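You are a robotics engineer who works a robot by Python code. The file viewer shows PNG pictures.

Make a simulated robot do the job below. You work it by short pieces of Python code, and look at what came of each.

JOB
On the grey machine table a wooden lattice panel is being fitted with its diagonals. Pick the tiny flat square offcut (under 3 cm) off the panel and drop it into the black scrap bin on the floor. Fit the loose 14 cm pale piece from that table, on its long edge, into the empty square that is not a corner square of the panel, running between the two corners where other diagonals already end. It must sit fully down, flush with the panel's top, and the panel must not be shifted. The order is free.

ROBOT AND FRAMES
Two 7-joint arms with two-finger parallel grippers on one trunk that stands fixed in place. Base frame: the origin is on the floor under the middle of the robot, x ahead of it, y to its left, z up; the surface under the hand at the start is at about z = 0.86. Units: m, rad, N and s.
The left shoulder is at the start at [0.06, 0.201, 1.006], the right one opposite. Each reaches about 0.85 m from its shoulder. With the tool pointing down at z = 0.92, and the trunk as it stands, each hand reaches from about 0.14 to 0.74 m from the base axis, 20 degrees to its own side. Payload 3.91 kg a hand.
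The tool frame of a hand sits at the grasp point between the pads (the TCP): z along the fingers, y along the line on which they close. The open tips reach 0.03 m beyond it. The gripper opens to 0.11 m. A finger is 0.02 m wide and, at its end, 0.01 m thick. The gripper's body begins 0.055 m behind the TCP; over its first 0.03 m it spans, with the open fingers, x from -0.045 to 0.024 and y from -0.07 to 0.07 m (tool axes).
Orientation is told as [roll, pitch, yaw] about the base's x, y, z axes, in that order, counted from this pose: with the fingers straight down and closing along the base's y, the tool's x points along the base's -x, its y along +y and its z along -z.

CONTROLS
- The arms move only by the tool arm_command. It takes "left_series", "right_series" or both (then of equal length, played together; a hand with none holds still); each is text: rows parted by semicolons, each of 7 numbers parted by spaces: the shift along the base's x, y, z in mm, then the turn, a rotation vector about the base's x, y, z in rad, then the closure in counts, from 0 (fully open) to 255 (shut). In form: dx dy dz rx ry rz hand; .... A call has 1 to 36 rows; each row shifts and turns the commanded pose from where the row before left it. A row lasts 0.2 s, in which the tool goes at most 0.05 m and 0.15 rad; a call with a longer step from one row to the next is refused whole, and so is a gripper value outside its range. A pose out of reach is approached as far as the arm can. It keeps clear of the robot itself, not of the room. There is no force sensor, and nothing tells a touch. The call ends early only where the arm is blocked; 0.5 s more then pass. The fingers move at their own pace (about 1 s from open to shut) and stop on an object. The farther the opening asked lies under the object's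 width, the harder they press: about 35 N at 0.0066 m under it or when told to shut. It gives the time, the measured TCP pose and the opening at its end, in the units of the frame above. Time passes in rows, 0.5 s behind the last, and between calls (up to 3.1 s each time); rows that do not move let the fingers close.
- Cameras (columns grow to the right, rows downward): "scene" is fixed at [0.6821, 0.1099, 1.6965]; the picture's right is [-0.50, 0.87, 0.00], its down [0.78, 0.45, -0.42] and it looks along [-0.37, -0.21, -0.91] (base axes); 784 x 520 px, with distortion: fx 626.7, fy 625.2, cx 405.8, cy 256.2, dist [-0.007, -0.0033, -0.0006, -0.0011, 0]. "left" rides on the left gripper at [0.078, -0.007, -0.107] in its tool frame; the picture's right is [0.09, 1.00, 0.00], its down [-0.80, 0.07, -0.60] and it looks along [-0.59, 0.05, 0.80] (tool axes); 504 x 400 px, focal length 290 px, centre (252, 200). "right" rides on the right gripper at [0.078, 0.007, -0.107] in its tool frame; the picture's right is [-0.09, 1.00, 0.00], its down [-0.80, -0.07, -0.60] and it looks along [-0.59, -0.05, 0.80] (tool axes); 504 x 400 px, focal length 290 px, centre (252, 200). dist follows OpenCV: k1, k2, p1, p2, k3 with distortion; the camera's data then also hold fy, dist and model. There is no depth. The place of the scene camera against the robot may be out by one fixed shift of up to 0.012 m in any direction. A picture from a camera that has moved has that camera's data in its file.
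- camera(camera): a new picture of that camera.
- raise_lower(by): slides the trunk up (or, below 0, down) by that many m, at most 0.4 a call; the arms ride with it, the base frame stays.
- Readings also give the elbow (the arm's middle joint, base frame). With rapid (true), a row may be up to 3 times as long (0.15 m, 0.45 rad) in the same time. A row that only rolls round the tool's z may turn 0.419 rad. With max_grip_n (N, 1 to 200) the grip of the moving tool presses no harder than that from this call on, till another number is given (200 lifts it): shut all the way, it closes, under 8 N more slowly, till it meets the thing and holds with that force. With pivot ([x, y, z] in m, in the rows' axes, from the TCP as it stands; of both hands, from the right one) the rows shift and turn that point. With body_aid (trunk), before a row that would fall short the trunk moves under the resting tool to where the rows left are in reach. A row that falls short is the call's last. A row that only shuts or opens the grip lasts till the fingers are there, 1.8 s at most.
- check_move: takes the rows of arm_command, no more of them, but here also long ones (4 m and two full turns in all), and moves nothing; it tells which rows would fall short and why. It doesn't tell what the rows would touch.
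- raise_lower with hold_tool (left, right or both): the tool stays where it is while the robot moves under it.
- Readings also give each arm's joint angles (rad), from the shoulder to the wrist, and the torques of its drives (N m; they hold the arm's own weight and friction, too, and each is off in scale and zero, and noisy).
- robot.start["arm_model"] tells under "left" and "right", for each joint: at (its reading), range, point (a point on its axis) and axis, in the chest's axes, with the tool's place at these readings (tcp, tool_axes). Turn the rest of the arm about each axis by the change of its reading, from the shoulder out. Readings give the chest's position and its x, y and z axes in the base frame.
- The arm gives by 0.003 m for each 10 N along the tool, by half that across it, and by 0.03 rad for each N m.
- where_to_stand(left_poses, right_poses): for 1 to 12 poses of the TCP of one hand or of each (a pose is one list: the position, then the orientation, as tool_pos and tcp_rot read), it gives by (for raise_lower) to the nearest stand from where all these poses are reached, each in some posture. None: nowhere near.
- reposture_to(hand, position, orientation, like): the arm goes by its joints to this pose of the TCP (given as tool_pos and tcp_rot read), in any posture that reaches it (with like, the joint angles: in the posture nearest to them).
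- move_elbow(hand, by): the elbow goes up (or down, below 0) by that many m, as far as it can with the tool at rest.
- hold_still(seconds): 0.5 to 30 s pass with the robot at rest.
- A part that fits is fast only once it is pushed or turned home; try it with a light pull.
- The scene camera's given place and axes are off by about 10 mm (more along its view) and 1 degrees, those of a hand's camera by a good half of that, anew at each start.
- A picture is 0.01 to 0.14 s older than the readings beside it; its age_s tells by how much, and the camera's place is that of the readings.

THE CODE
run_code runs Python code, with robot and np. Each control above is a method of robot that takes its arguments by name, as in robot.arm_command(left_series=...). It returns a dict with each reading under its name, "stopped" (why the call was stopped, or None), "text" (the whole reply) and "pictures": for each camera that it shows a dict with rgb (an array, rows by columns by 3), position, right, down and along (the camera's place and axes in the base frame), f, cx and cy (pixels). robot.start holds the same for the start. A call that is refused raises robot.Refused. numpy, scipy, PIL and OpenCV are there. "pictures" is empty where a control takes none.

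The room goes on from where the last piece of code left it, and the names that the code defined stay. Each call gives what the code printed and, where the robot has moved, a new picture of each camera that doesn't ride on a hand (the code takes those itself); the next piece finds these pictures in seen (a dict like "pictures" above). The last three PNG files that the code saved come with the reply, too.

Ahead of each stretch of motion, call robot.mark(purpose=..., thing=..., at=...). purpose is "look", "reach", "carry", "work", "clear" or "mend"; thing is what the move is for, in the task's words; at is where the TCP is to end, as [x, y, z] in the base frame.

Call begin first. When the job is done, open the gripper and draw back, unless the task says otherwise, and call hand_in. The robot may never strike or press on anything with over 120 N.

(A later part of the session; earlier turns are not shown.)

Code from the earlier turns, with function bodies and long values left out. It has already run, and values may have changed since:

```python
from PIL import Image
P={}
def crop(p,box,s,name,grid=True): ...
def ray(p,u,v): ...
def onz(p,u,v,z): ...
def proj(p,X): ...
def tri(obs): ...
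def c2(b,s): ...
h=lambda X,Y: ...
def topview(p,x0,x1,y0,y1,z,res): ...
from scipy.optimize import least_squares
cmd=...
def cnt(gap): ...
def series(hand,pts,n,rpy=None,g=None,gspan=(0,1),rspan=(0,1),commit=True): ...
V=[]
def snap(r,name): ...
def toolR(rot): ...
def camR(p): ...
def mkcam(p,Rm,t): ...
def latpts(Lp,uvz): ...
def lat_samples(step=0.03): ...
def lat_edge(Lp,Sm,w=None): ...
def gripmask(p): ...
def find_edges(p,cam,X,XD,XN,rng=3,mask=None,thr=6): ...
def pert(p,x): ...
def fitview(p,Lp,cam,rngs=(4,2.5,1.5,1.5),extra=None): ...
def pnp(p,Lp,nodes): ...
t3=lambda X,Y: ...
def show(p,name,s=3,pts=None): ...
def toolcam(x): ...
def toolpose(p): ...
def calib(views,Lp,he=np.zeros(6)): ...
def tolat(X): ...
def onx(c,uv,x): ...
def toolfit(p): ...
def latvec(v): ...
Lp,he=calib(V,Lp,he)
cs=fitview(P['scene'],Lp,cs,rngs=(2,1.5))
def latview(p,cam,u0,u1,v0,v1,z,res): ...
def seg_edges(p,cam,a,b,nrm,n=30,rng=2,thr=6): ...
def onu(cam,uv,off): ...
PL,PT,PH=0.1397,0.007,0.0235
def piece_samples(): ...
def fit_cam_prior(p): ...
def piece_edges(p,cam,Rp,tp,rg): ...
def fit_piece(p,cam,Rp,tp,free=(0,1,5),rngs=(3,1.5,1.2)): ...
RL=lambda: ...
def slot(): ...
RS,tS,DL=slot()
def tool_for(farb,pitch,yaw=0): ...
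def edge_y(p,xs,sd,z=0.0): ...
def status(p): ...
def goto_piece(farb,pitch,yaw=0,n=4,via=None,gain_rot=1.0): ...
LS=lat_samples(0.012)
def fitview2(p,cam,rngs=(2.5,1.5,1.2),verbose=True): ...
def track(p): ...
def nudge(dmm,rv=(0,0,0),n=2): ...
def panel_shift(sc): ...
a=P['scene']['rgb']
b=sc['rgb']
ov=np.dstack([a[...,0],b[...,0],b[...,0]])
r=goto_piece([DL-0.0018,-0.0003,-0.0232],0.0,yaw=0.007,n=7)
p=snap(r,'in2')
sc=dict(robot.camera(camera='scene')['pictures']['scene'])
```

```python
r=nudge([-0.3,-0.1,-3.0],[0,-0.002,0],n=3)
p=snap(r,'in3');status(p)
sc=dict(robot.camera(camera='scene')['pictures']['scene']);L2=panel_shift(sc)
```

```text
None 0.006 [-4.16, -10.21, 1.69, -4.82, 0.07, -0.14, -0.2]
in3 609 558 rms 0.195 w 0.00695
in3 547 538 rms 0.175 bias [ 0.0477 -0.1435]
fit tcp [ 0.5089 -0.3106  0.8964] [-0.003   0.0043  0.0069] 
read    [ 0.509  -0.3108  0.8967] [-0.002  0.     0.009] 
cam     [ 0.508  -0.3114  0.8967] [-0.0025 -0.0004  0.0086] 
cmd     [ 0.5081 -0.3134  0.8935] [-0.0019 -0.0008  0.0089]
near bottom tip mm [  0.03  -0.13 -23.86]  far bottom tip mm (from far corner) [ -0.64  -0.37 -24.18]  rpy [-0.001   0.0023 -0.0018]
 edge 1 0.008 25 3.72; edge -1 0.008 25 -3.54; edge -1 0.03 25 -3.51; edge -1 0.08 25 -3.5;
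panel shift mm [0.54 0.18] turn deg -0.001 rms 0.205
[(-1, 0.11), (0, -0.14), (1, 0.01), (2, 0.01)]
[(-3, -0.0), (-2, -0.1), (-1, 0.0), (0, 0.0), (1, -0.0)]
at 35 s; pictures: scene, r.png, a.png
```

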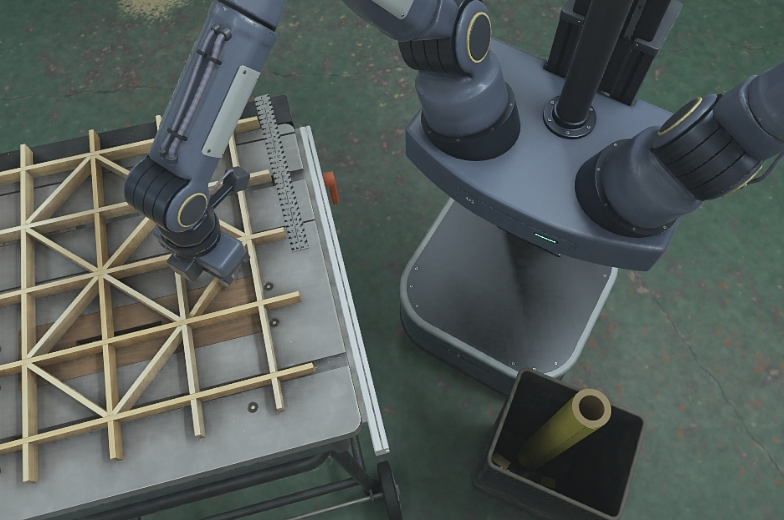

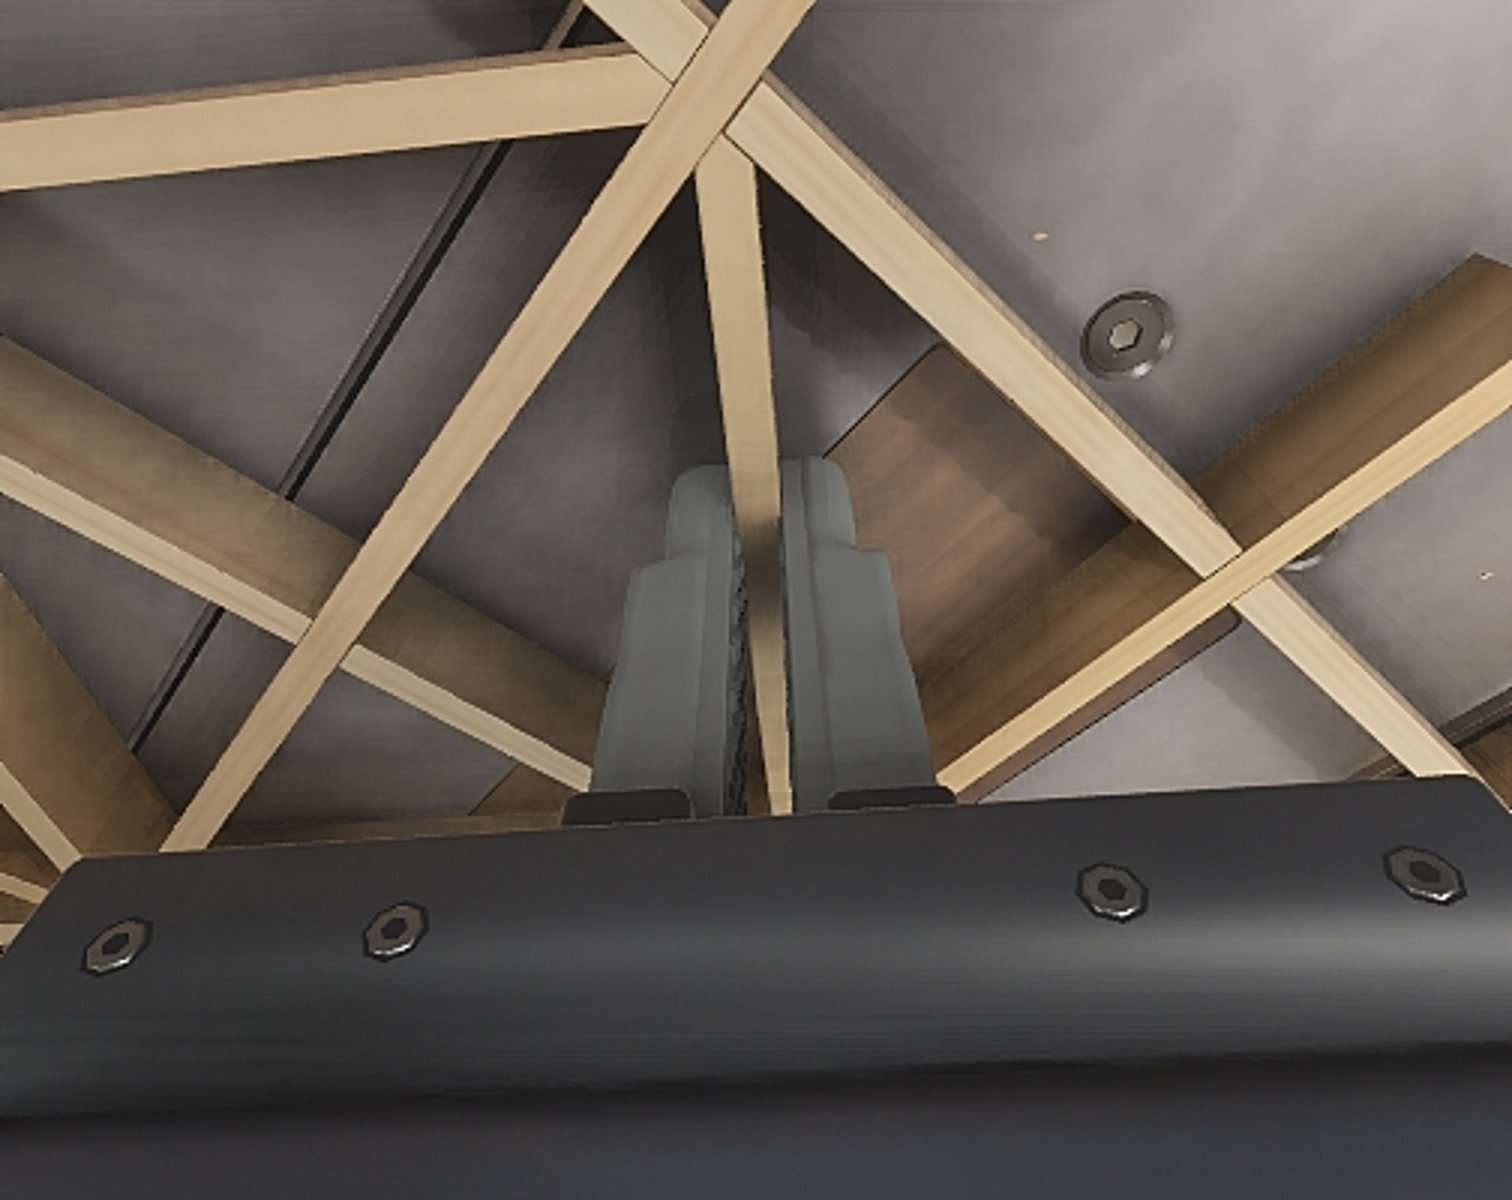

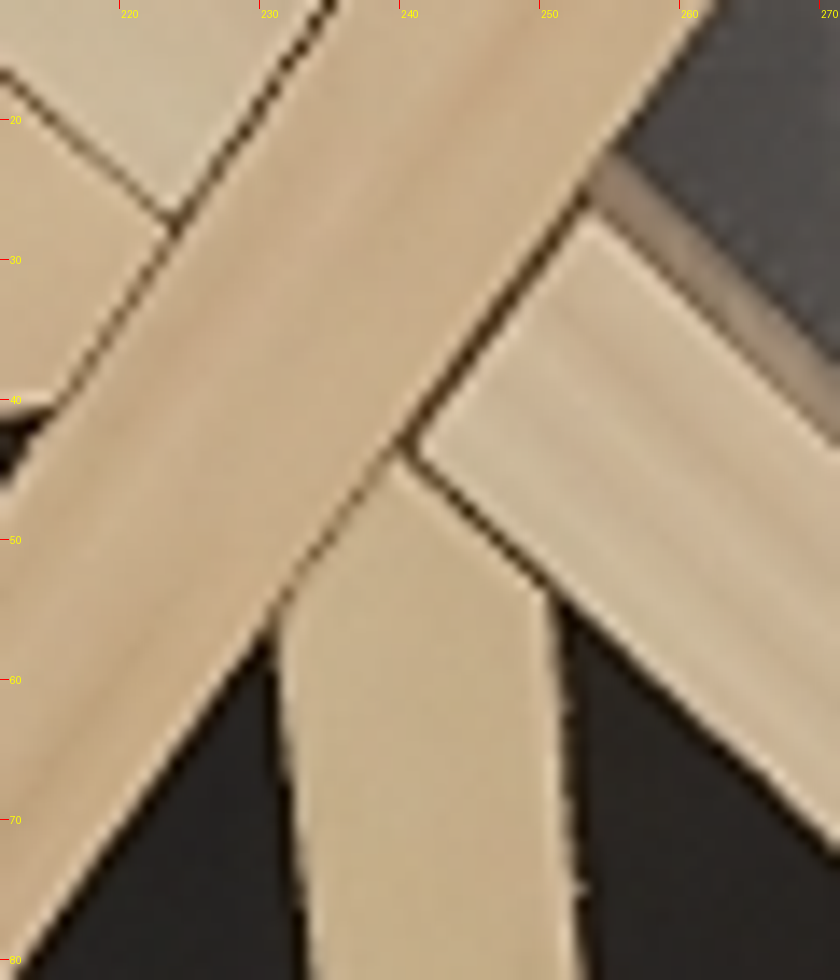

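```python
c=cmd['right']['p'];end=[0.44,-0.345,1.02]
robot.mark(purpose='clear',thing='loose 14 cm pale piece',at=end)
g=cnt(0.032);cmd['right']['g']=g
rs=f"0 0 0 0 0 0 {g};"+series('right',[c+[0,0,0.045],c+[-0.02,-0.01,0.085],end],10,g=0,gspan=(0.3,0.9))
r=robot.arm_command(right_series=rs,max_grip_n=200);print(r['text'])
p=snap(r,'end');track(p)
sc=dict(robot.camera(camera='scene')['pictures']['scene']);L2=panel_shift(sc)
crop(sc,(150,205,290,345),8,'a.png')
```

```text
time: 38.2
left_tool_pos: [0.3284, 0.4309, 1.131]
left_tcp_rot: [0.002, 0.004, 0.5]
left_finger_gap: 0.1101
left_joint angles: [-0.199, -0.077, -0.51, 1.473, -0.374, 1.621, 0.148]
left_joint torques: [-1.22, -2.62, 2.16, -5.97, -0.05, -0.08, -0.33]
left_elbow: [0.0322, 0.32, 1.321]
right_tool_pos: [0.4402, -0.3419, 1.0212]
right_tcp_rot: [-0.002, -0.003, 0.009]
right_finger_gap: 0.1097
right_joint angles: [-0.072, 0.244, -0.272, 1.567, -0.291, 1.279, -0.122]
right_joint torques: [-3.51, -8.01, 2.49, -6.38, 0.02, 0.07, -0.23]
right_elbow: [0.1419, -0.3093, 1.315]
right joints allow a turn about the tool's z of: [4.189, -2.967]
trunk travel left (down, up): [-0.45, 0.14]
chest position: [0.0011, 0.0007, 1.0076]
chest axes: [[1.0, 0.0, -0.0012], [0.0, 1.0, -0.0001], [0.0012, 0.0001, 1.0]]
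end 1918 1914 rms 0.16 w 0.00698
end 1578 1571 rms 0.148 bias [ 0.0135 -0.0037]
fit tcp [ 0.4414 -0.3413  1.0215] [-0.0029  0.0032  0.0074] 
read    [ 0.4402 -0.3419  1.0212] [-0.002 -0.003  0.009] 
cam     [ 0.4404 -0.3424  1.0216] [-0.0027 -0.0005  0.0091] 
cmd     [ 0.44  -0.345  1.02 ] [-0.0019 -0.0008  0.0089]
panel shift mm [0.46 0.2 ] turn deg 0.017 rms 0.209
[(-1, -0.09), (0, 0.1), (1, 0.0), (2, 0.0)]
[(-3, -0.0), (-2, -0.1), (-1, 0.1), (0, 0.0), (1, -0.0)]
at 38 s; pictures: scene, r.png, a.png
```

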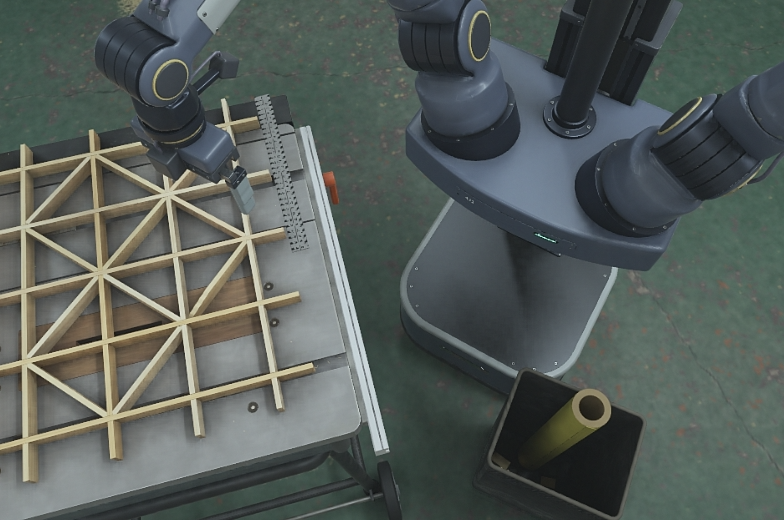

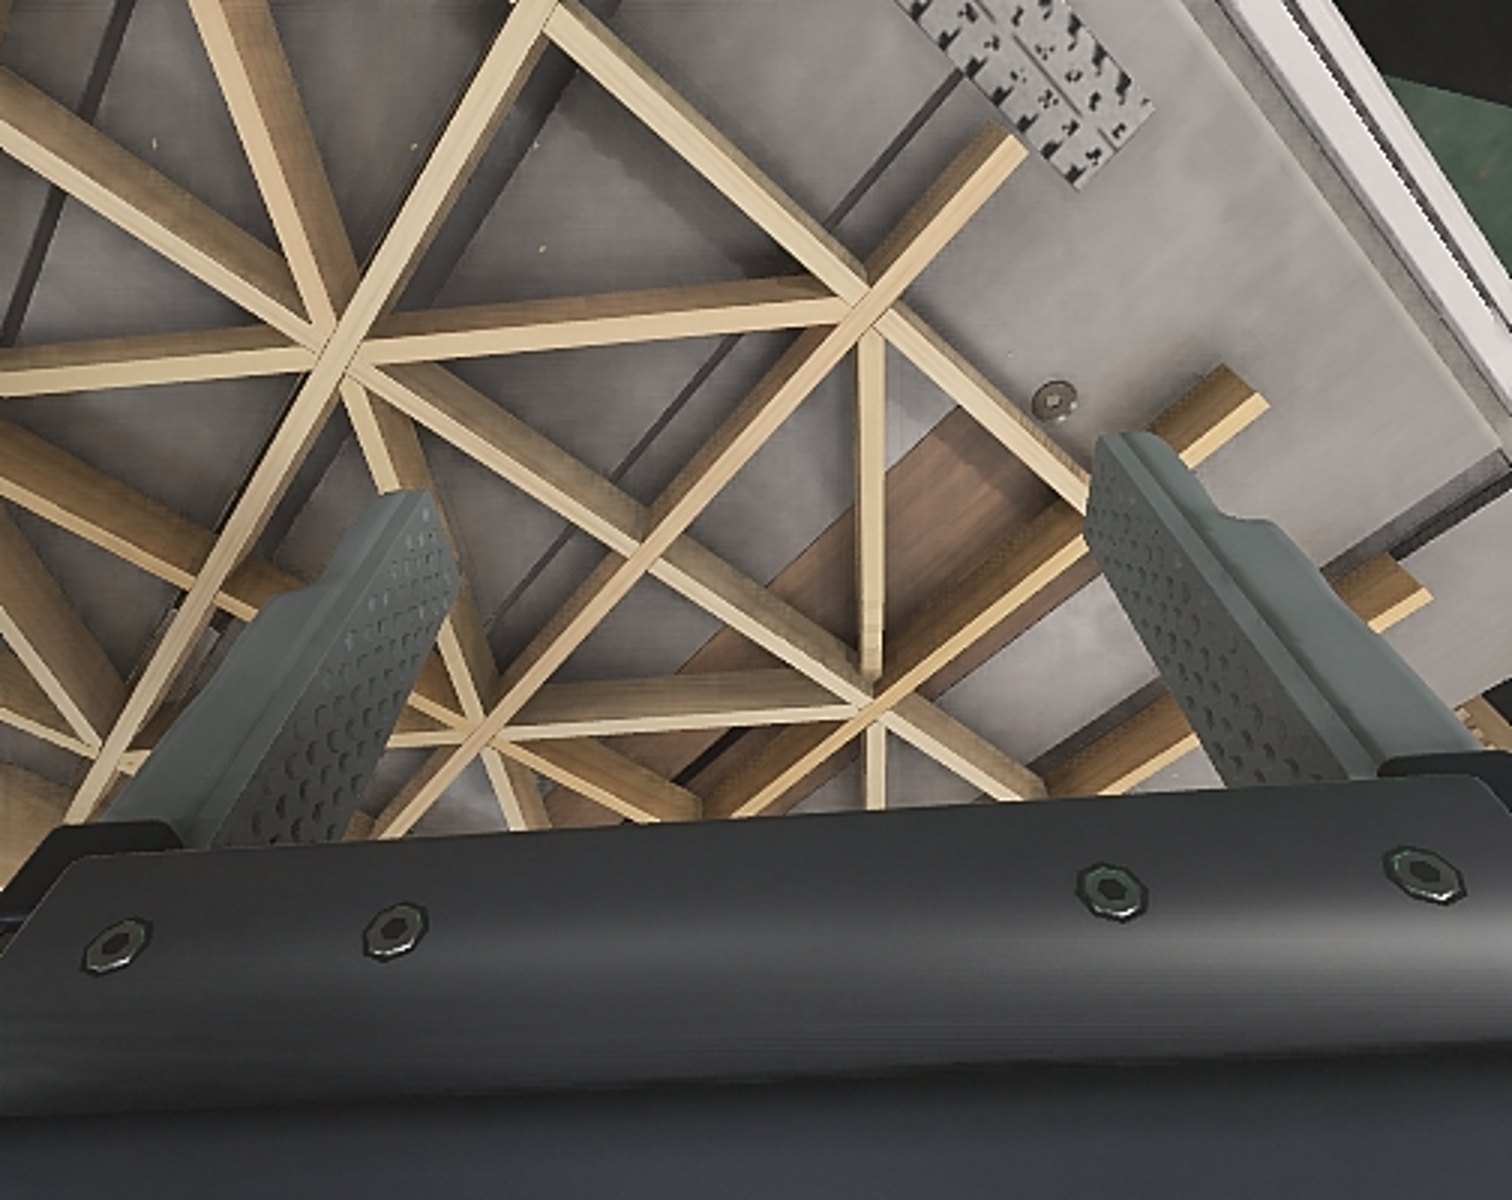

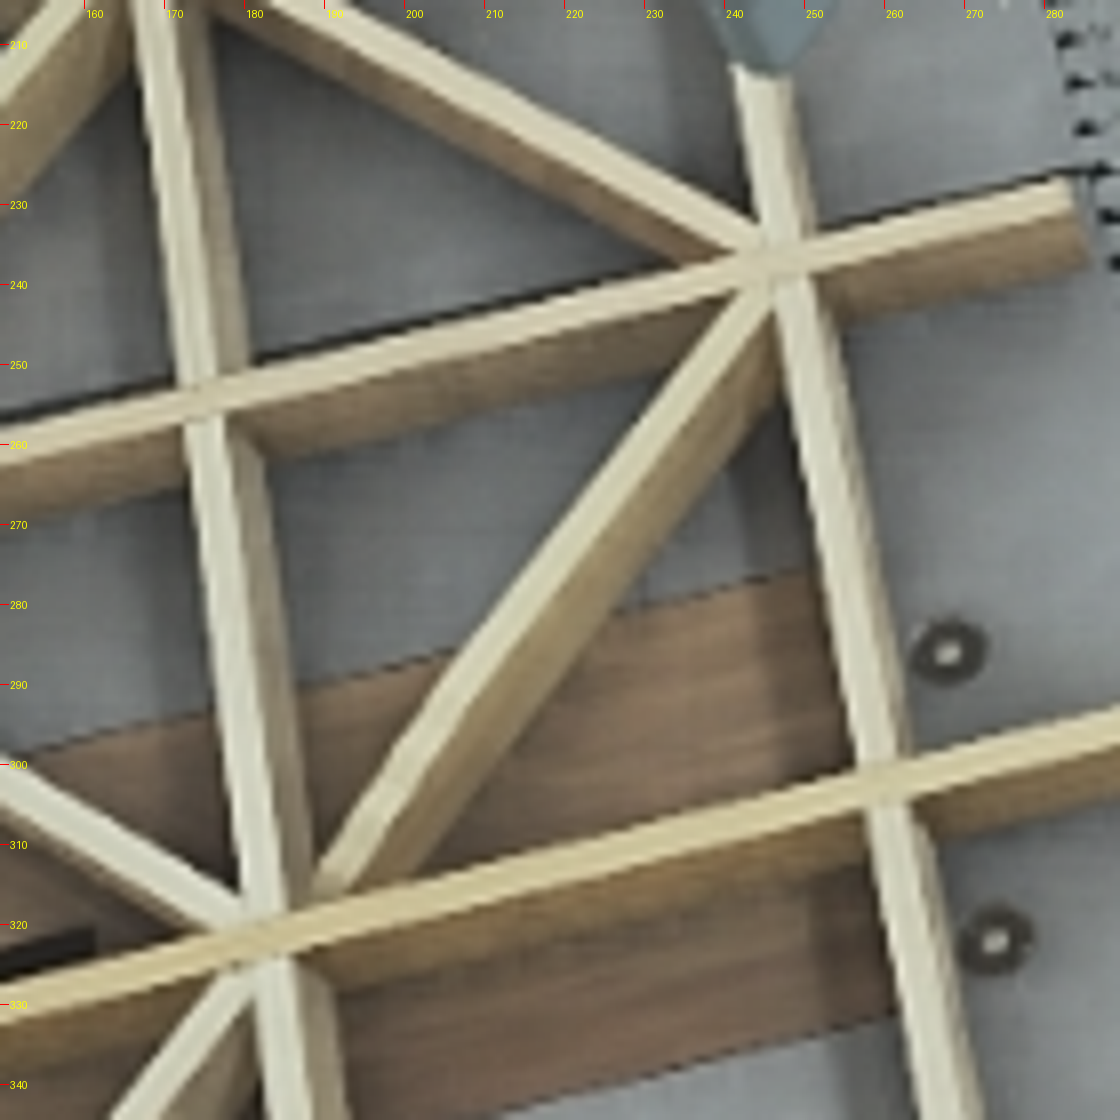

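```python
csn=fitview(sc,Lp,cs,rngs=(2,1.5));ce=V[-1]['fit']
W=lambda X:np.array(X)@RS.T+tS
for x0,x1 in[(0.012,0.04),(0.06,0.088)]:
    obs=[]
    for pp,cam in[(sc,csn),(V[-1],ce)]:
        for sd in(1,-1):
            X=np.c_[np.linspace(x0,x1,25),np.full(25,sd*0.0035),np.zeros(25)]
            e,n,ok=find_edges(pp,cam,W(X),W(X+[.001,0,0]),W(X+[0,sd*.001,0]),rng=2);obs.append((cam,X[ok],e[ok],n[ok]))
    f=lambda z:np.concatenate([((proj(cam,W(X+[0,z[0],z[1]]))-e)*n).sum(1) for cam,X,e,n in obs])
    s=least_squares(f,[0,0],x_scale=0.001,loss='cauchy',f_scale=0.3);print(x0,x1,'side, height mm',(s.x*1000).round(2),[len(o[1]) for o in obs])
ov=np.dstack([P['scene']['rgb'][...,0],sc['rgb'][...,0],sc['rgb'][...,0]]);Image.fromarray(ov).resize((1568,1040),Image.BICUBIC).save('a.png')
```

```text
None 2794 2780 rms 0.129 w 0.0071
0.012 0.04 side, height mm [-0.01  0.63] [25, 25, 25, 25]
0.06 0.088 side, height mm [-0.3   0.06] [25, 24, 25, 25]
at 38 s; pictures: a.png
```

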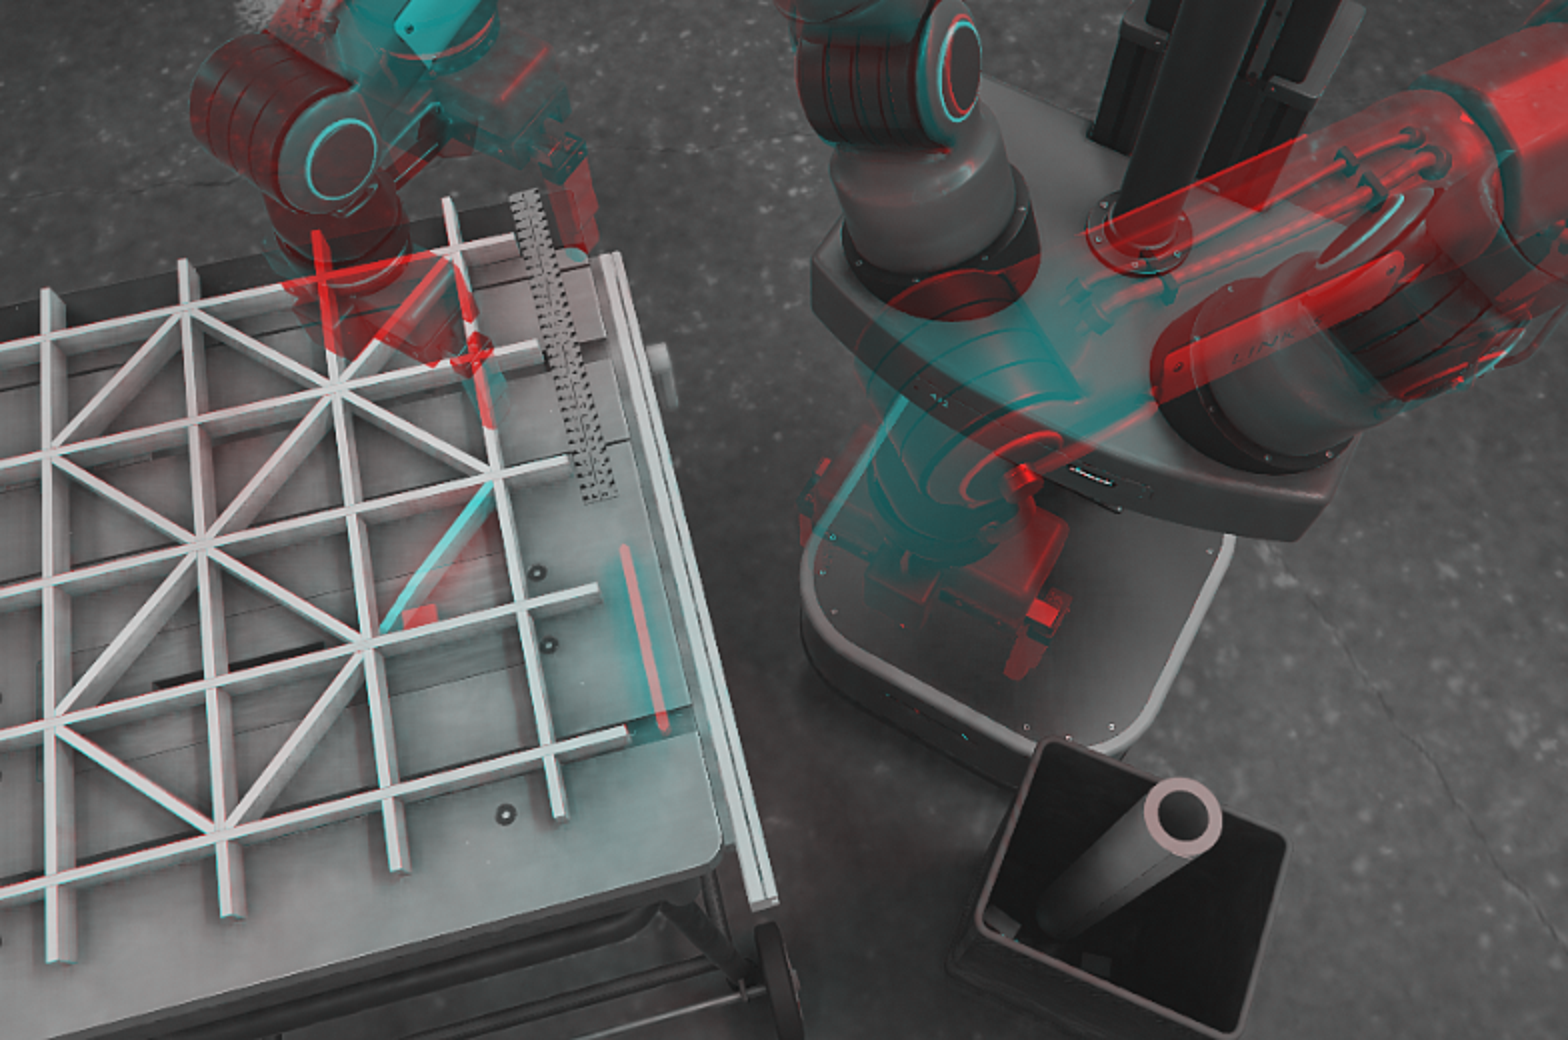

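Request:
hand_in()

```text
Handed in.
```

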